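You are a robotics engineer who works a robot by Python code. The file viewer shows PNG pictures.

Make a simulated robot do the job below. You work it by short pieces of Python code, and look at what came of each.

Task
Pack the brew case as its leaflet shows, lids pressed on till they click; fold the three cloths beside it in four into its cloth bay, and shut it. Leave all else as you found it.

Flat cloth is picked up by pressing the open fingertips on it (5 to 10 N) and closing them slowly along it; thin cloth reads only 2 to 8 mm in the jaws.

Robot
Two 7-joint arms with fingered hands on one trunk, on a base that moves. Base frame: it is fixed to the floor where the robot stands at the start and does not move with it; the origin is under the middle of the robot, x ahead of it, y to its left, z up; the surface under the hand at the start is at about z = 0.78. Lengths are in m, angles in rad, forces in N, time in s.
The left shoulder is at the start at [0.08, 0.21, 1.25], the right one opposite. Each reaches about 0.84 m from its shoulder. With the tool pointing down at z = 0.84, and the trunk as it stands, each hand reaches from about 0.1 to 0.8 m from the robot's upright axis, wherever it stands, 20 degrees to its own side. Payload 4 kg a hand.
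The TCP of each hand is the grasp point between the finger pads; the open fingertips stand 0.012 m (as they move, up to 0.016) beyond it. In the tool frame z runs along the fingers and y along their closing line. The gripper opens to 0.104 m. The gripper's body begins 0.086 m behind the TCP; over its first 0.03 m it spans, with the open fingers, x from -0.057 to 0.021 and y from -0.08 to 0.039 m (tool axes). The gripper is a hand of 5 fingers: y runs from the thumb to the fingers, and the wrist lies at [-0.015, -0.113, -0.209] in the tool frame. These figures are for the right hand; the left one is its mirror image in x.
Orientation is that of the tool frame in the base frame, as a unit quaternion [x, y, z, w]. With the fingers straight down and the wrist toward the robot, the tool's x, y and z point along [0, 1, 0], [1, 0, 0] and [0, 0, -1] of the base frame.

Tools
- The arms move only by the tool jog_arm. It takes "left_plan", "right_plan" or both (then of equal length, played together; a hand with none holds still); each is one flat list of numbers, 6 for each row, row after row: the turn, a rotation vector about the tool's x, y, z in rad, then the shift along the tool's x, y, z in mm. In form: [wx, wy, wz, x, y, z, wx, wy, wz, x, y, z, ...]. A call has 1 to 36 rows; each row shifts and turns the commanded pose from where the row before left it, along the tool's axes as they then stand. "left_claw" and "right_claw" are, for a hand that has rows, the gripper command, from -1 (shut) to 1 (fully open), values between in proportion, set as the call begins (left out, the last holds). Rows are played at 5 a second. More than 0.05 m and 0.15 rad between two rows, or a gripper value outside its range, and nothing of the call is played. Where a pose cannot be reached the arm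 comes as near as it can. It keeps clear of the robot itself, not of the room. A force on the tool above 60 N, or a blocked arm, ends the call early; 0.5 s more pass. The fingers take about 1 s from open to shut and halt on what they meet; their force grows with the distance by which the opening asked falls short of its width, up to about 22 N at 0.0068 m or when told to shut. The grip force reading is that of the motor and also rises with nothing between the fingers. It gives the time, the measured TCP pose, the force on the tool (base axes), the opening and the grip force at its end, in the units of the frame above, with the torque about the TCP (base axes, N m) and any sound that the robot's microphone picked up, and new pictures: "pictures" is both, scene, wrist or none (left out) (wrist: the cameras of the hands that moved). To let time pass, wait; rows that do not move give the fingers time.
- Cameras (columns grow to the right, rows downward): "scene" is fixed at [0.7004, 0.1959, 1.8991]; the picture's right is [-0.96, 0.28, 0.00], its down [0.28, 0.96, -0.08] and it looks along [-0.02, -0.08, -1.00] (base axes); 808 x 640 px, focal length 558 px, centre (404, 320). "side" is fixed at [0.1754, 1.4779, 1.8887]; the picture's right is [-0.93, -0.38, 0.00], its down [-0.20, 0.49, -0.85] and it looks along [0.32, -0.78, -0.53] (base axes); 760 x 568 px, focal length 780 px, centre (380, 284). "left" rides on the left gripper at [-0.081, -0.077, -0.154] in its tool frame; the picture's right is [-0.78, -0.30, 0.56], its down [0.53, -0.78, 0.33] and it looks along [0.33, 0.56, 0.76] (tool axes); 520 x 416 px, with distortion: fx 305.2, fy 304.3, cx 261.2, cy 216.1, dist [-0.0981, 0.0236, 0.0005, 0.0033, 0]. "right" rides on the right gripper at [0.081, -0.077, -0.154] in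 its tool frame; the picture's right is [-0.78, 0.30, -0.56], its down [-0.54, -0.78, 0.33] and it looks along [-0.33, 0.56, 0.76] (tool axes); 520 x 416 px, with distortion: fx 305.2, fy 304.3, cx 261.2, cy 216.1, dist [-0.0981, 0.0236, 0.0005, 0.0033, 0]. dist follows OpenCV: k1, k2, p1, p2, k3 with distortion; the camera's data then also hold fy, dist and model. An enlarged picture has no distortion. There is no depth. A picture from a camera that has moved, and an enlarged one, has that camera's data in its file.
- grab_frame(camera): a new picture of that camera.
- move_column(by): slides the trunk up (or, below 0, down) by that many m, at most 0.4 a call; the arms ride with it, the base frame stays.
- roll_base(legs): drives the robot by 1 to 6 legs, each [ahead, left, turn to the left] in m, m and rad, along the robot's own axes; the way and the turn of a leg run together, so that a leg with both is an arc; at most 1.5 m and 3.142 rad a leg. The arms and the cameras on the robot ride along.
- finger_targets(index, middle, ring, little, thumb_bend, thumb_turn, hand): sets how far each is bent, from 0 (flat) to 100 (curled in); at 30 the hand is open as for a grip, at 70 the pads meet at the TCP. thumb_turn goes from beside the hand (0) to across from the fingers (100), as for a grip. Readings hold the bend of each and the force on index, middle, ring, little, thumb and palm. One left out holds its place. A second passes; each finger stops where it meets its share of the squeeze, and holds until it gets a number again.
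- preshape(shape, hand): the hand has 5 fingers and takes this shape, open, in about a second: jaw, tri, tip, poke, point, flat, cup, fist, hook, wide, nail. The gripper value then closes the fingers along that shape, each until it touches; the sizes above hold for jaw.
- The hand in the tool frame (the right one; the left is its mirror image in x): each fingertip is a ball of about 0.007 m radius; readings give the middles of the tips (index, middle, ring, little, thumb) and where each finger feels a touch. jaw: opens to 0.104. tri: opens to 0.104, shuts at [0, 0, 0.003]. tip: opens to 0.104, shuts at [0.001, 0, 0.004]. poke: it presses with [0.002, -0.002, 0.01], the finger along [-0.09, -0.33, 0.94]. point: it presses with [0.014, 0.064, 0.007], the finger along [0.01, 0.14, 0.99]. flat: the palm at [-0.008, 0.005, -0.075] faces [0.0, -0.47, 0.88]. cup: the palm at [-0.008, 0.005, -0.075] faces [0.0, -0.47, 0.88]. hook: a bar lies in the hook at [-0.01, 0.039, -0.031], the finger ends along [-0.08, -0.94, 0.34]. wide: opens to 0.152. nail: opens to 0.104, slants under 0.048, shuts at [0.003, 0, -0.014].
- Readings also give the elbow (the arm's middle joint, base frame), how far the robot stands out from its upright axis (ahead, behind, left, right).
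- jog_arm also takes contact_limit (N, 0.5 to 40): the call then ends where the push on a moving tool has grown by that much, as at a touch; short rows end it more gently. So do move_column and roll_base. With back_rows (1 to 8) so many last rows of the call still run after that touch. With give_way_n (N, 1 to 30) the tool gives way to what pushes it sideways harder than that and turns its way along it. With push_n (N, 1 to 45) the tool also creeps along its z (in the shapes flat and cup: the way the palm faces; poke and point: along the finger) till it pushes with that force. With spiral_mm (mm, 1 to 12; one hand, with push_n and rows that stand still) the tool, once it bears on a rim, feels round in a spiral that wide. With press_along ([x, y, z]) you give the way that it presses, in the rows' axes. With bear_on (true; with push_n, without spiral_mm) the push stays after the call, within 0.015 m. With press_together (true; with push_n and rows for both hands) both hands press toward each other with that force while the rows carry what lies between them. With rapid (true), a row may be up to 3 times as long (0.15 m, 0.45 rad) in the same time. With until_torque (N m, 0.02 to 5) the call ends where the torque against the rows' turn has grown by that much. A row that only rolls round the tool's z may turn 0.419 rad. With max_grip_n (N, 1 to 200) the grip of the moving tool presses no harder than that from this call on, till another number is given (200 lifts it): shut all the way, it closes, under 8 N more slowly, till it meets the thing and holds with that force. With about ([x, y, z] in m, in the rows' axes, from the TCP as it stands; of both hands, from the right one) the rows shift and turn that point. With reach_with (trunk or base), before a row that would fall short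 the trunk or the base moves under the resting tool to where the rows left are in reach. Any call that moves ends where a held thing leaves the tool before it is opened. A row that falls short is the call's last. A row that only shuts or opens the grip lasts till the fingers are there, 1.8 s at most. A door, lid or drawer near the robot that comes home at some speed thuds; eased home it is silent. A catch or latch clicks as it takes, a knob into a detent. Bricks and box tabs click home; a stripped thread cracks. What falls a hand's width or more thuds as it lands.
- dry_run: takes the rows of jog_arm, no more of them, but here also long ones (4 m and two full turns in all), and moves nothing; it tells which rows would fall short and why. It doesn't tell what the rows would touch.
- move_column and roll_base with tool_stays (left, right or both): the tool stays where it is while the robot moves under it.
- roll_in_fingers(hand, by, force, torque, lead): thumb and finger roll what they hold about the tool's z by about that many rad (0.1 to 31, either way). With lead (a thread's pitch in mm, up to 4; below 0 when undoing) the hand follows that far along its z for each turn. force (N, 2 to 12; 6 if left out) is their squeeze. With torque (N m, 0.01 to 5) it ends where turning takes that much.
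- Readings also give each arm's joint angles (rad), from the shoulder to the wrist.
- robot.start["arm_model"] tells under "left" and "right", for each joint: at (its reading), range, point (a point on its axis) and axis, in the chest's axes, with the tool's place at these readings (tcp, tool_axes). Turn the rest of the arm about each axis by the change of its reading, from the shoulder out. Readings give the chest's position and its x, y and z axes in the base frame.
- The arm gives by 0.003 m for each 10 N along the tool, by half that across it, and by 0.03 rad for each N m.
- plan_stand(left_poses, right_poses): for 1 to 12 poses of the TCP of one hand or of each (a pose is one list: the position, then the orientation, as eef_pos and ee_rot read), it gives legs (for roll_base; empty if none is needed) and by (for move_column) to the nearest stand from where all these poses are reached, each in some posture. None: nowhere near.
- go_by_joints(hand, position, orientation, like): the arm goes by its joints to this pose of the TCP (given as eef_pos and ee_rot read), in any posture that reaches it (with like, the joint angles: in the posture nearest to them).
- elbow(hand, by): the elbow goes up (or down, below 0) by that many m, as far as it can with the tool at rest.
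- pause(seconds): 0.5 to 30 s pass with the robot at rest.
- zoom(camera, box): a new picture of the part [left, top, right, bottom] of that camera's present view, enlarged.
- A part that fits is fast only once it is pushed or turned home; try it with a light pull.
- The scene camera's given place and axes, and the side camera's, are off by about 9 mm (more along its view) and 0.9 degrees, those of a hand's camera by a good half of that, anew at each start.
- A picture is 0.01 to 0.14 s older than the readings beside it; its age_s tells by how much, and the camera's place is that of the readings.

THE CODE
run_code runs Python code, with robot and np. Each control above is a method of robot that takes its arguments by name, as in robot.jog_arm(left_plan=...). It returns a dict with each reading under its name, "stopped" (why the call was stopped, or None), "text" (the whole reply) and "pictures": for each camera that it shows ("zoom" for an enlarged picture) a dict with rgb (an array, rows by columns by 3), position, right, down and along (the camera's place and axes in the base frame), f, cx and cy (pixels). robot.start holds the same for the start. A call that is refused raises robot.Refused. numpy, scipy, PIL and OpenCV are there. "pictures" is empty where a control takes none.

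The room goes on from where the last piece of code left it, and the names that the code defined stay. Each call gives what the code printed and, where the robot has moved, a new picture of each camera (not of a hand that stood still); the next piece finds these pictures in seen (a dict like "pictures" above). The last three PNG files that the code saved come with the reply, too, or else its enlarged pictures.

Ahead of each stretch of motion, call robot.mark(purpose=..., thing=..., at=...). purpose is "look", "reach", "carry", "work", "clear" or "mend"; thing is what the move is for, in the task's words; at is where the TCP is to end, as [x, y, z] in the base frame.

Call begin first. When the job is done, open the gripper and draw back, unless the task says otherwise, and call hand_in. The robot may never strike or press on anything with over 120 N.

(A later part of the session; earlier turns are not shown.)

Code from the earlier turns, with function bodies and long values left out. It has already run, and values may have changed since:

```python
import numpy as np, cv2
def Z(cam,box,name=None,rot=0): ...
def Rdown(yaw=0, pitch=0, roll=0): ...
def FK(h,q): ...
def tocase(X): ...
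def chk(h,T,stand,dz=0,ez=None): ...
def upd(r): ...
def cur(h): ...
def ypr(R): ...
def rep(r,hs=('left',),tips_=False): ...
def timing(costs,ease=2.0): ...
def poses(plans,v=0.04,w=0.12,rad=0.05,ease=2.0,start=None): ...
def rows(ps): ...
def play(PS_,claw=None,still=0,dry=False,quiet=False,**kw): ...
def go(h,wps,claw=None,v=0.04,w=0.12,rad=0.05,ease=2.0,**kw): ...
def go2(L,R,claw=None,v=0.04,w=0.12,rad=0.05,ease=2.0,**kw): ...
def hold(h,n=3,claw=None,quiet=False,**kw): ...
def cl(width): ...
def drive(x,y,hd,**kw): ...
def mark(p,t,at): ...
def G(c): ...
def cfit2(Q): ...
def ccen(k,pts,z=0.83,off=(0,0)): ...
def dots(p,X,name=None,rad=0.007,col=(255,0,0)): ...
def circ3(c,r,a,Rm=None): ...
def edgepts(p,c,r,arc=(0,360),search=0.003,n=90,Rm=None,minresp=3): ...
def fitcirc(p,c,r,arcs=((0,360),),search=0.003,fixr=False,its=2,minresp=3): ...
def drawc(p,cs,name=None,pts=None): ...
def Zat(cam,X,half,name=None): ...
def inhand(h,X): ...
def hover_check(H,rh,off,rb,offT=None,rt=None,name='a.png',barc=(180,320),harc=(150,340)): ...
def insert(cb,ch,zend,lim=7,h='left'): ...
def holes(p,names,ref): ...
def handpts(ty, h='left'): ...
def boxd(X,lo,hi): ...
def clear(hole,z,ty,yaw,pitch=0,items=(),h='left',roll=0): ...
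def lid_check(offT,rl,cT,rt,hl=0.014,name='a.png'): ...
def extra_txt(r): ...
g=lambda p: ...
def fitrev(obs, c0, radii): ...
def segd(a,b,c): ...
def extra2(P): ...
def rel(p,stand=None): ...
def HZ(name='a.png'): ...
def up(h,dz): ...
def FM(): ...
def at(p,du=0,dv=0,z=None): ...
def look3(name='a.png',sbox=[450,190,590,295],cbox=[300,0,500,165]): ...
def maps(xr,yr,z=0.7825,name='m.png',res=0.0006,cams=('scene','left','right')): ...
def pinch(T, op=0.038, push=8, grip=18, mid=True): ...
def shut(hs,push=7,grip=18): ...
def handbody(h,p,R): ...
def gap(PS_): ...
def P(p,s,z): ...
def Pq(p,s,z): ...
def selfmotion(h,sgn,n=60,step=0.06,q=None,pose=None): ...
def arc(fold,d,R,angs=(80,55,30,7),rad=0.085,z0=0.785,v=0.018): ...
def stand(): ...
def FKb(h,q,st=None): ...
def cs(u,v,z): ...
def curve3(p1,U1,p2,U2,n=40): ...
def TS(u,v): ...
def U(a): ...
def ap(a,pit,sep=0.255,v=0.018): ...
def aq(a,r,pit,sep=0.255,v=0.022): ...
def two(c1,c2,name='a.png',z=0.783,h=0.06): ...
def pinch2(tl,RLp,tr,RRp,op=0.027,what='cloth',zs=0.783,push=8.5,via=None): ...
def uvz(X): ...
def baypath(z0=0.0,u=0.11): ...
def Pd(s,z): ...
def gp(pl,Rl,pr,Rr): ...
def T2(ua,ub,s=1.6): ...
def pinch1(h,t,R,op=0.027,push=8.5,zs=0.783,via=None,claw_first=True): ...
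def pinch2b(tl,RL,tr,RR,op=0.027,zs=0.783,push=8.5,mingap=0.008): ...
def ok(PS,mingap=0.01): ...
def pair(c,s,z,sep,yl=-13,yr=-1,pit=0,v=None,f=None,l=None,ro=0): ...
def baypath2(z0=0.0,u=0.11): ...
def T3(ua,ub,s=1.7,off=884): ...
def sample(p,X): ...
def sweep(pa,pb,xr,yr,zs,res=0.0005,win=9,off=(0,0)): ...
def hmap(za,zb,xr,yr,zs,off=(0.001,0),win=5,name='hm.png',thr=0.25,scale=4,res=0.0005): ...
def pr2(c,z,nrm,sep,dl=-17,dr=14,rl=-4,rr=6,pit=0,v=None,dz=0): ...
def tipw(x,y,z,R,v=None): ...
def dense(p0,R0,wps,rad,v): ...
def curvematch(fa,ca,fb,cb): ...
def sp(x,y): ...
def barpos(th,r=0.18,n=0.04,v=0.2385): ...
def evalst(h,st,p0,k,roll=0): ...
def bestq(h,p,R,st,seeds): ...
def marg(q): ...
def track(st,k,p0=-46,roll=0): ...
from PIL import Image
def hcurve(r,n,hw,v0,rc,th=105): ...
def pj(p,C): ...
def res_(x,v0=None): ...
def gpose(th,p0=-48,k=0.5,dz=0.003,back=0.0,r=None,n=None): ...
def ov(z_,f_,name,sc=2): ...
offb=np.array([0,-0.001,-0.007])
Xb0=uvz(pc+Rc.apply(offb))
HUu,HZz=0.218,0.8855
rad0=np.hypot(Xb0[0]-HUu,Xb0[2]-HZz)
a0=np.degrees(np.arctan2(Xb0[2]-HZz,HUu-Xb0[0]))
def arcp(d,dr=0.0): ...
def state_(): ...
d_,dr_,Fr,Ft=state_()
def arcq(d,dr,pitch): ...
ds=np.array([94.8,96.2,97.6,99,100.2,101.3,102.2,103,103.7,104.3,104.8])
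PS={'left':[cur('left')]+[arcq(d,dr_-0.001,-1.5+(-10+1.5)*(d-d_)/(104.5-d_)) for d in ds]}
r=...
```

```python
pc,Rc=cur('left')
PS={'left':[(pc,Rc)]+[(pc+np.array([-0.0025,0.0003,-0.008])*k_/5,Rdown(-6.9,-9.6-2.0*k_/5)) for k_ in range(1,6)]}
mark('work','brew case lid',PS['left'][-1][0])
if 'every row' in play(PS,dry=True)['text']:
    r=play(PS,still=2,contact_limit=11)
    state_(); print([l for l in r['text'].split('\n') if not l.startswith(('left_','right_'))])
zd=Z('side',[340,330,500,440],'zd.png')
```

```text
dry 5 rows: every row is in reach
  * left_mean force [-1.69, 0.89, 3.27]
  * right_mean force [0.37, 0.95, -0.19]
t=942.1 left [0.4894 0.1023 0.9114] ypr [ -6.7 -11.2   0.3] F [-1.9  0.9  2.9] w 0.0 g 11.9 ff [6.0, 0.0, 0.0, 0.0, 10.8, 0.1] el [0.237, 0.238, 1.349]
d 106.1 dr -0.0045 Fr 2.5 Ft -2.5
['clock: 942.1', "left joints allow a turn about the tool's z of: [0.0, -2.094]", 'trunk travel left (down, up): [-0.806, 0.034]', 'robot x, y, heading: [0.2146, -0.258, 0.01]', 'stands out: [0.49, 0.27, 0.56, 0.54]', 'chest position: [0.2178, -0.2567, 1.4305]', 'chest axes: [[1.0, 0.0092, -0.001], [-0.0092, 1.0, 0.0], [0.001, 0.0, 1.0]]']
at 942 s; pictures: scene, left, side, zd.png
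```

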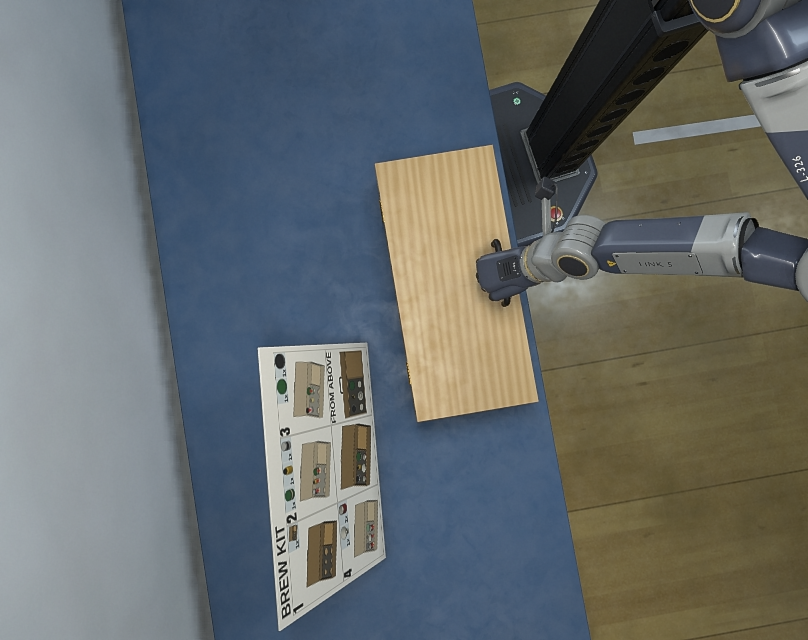

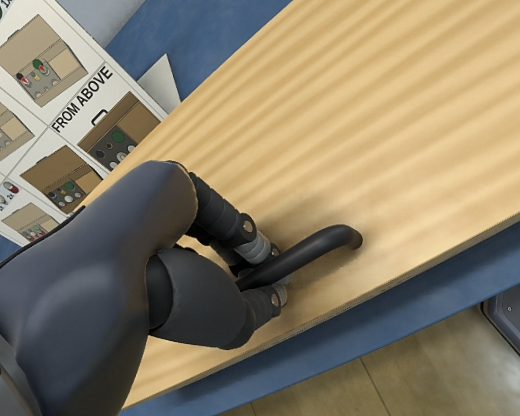

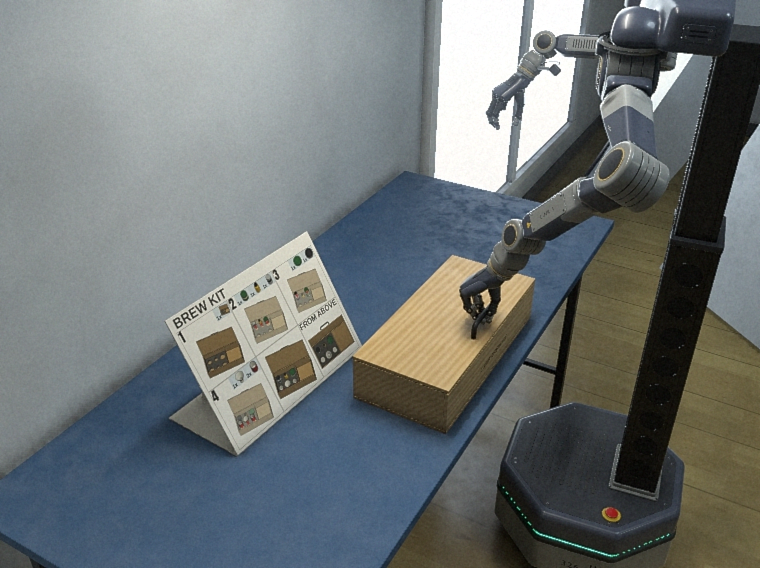

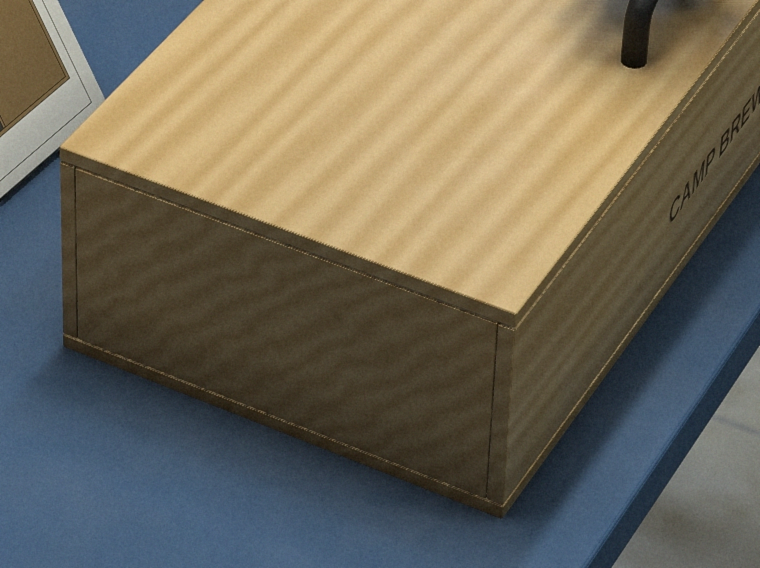

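```python
pc,Rc=cur('left')
end=(pc+np.array([0.035,0.0,0.16]),Rdown(-6.9,-16))
PS=poses({'left':[(pc+np.array([0.008,0,0.04]),Rc,0.02),end]},rad=0.02,ease=1.5)
if ok(PS):
    mark('clear','brew case lid handle',end[0])
    r=hold('left',2,claw=cl(0.05),max_grip_n=200)
    if r['left_grip_width']>0.03:
        r=play(PS)
zd=Z('side',[330,230,560,440],'zd.png')
zs=Z('scene',[330,120,580,440],'zs.png')
```

```text
gap 0.599
dry 7 rows: every row is in reach
  * left_mean force [0.48, 1.61, 2.66]
  * right_mean force [-0.51, 0.39, -0.39]
t=944.7 left [0.4894 0.1021 0.9123] ypr [ -6.9 -11.2   0.2] F [0.1 2.1 5. ] w 0.0504 g 0.0 ff [4.5, 0.0, 0.1, 0.0, 0.0, 0.1] el [0.237, 0.238, 1.35]
t=946.9 left [0.5249 0.102  1.0686] ypr [ -7.  -16.2  -0.1] F [0.8 0.7 0.7] w 0.0502 g 0.1 ff [0.1, 0.0, 0.0, 0.1, 0.0, 0.0] el [0.281, 0.247, 1.496]
   off target left [ 0.5 -0.3 -2.8]
at 947 s; pictures: scene, left, side, zd.png, zs.png
```

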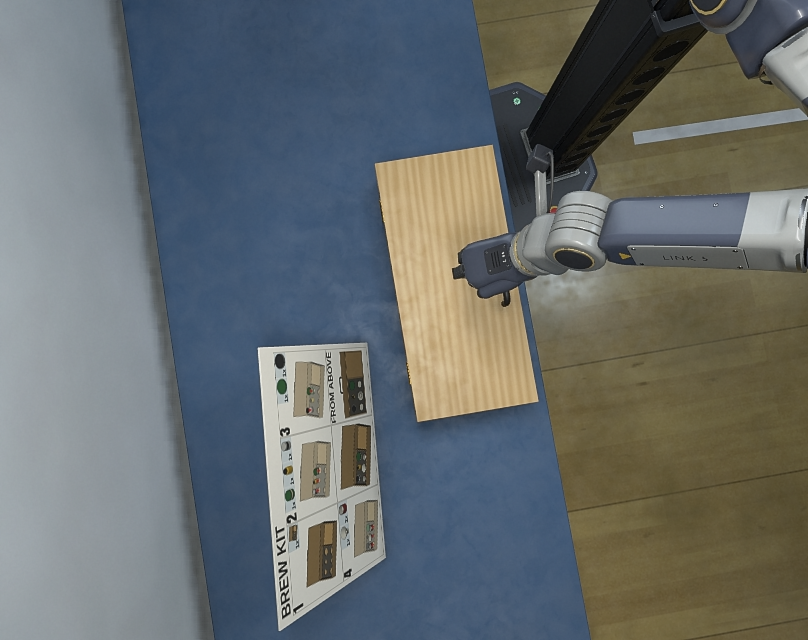

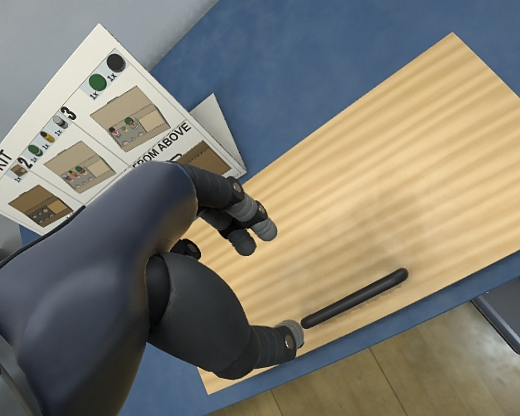

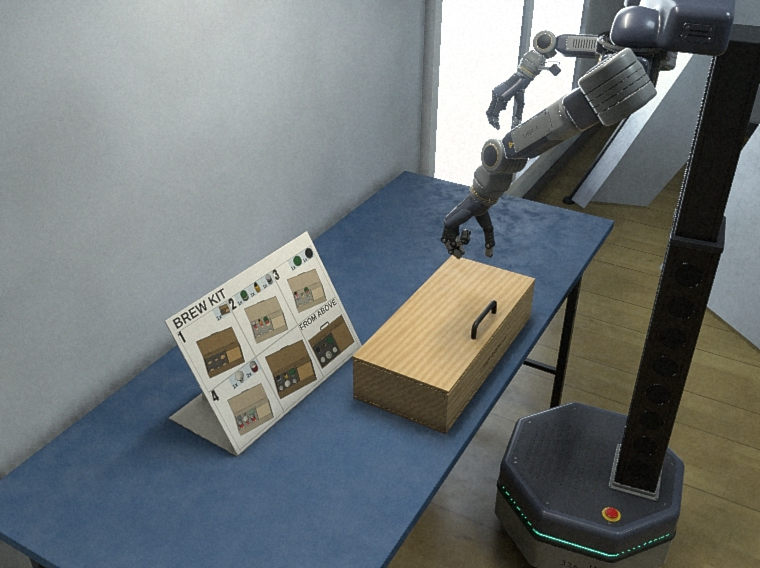

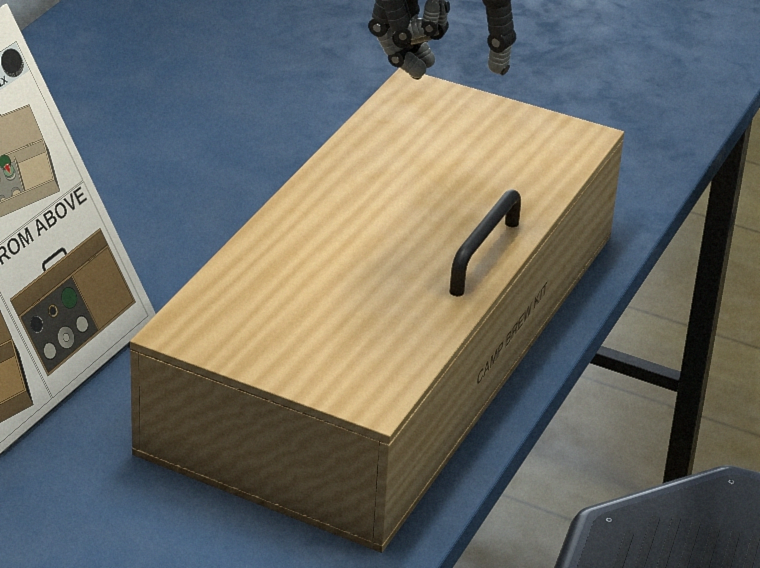

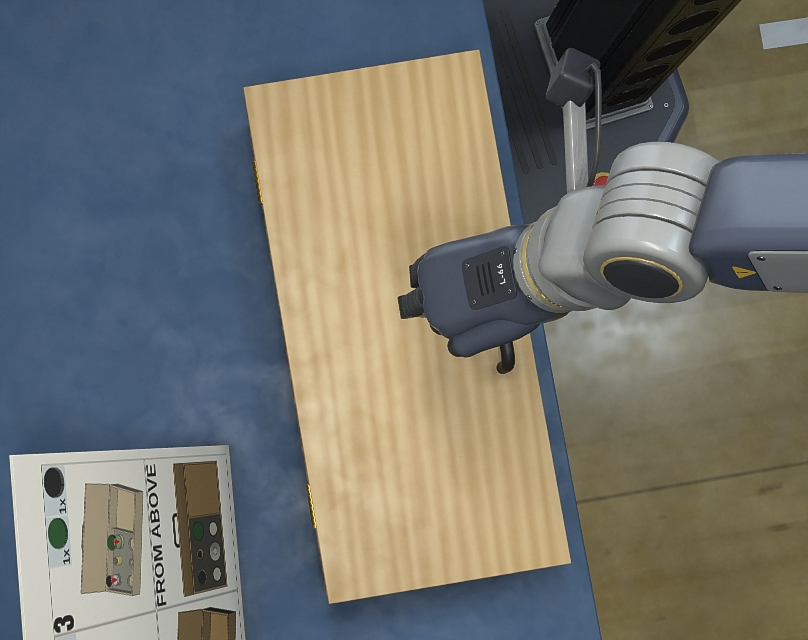

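```python
a_=robot.start['pictures']; 
n1=G('scene')['rgb']; n2=G('side')['rgb']
Image.fromarray(np.hstack([a_['scene']['rgb'],n1])).save('c1.png')
Image.fromarray(np.hstack([a_['side']['rgb'],n2])).save('c2.png')
```

```text
at 947 s; pictures: c1.png, c2.png
```

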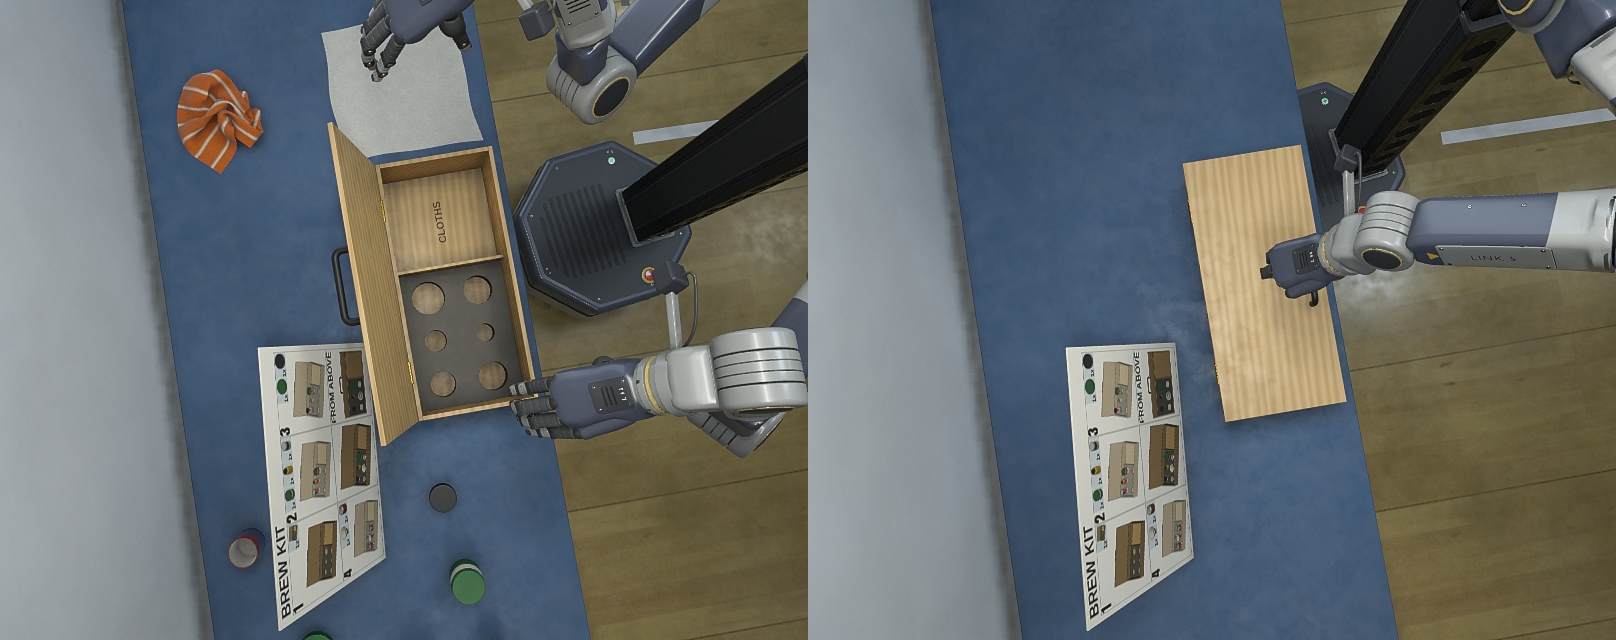

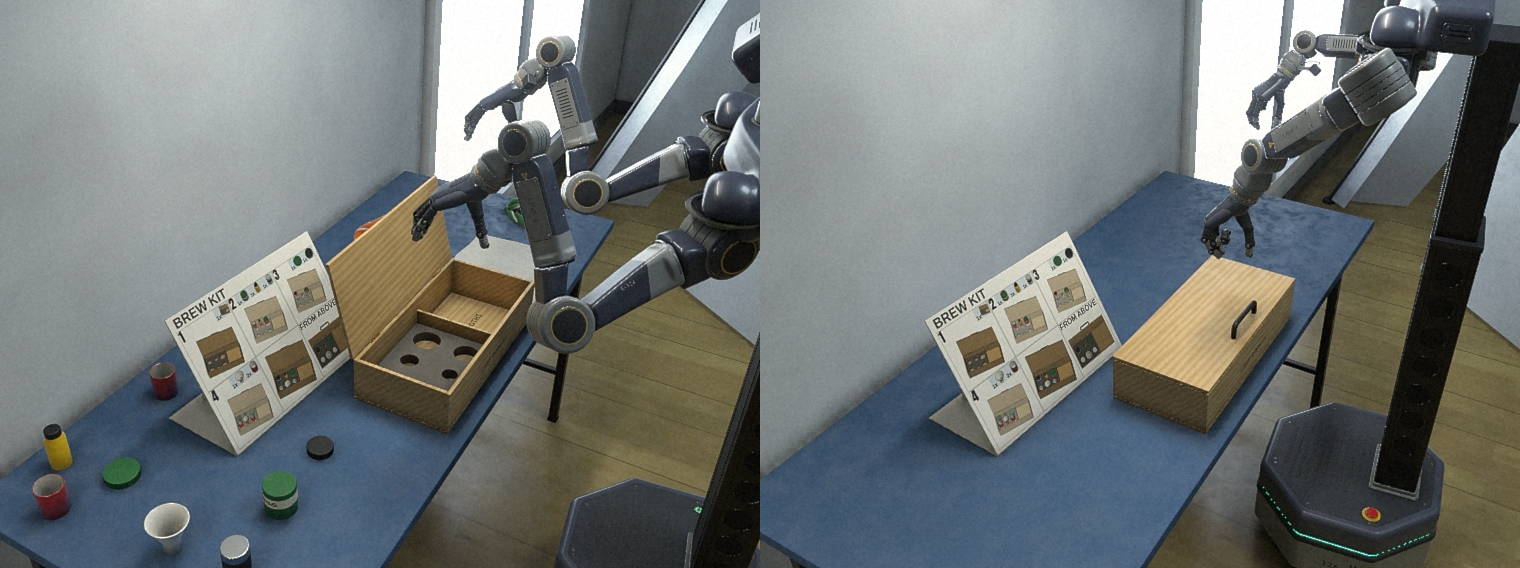

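Request:
hand_in()

```text
Handed in.
```

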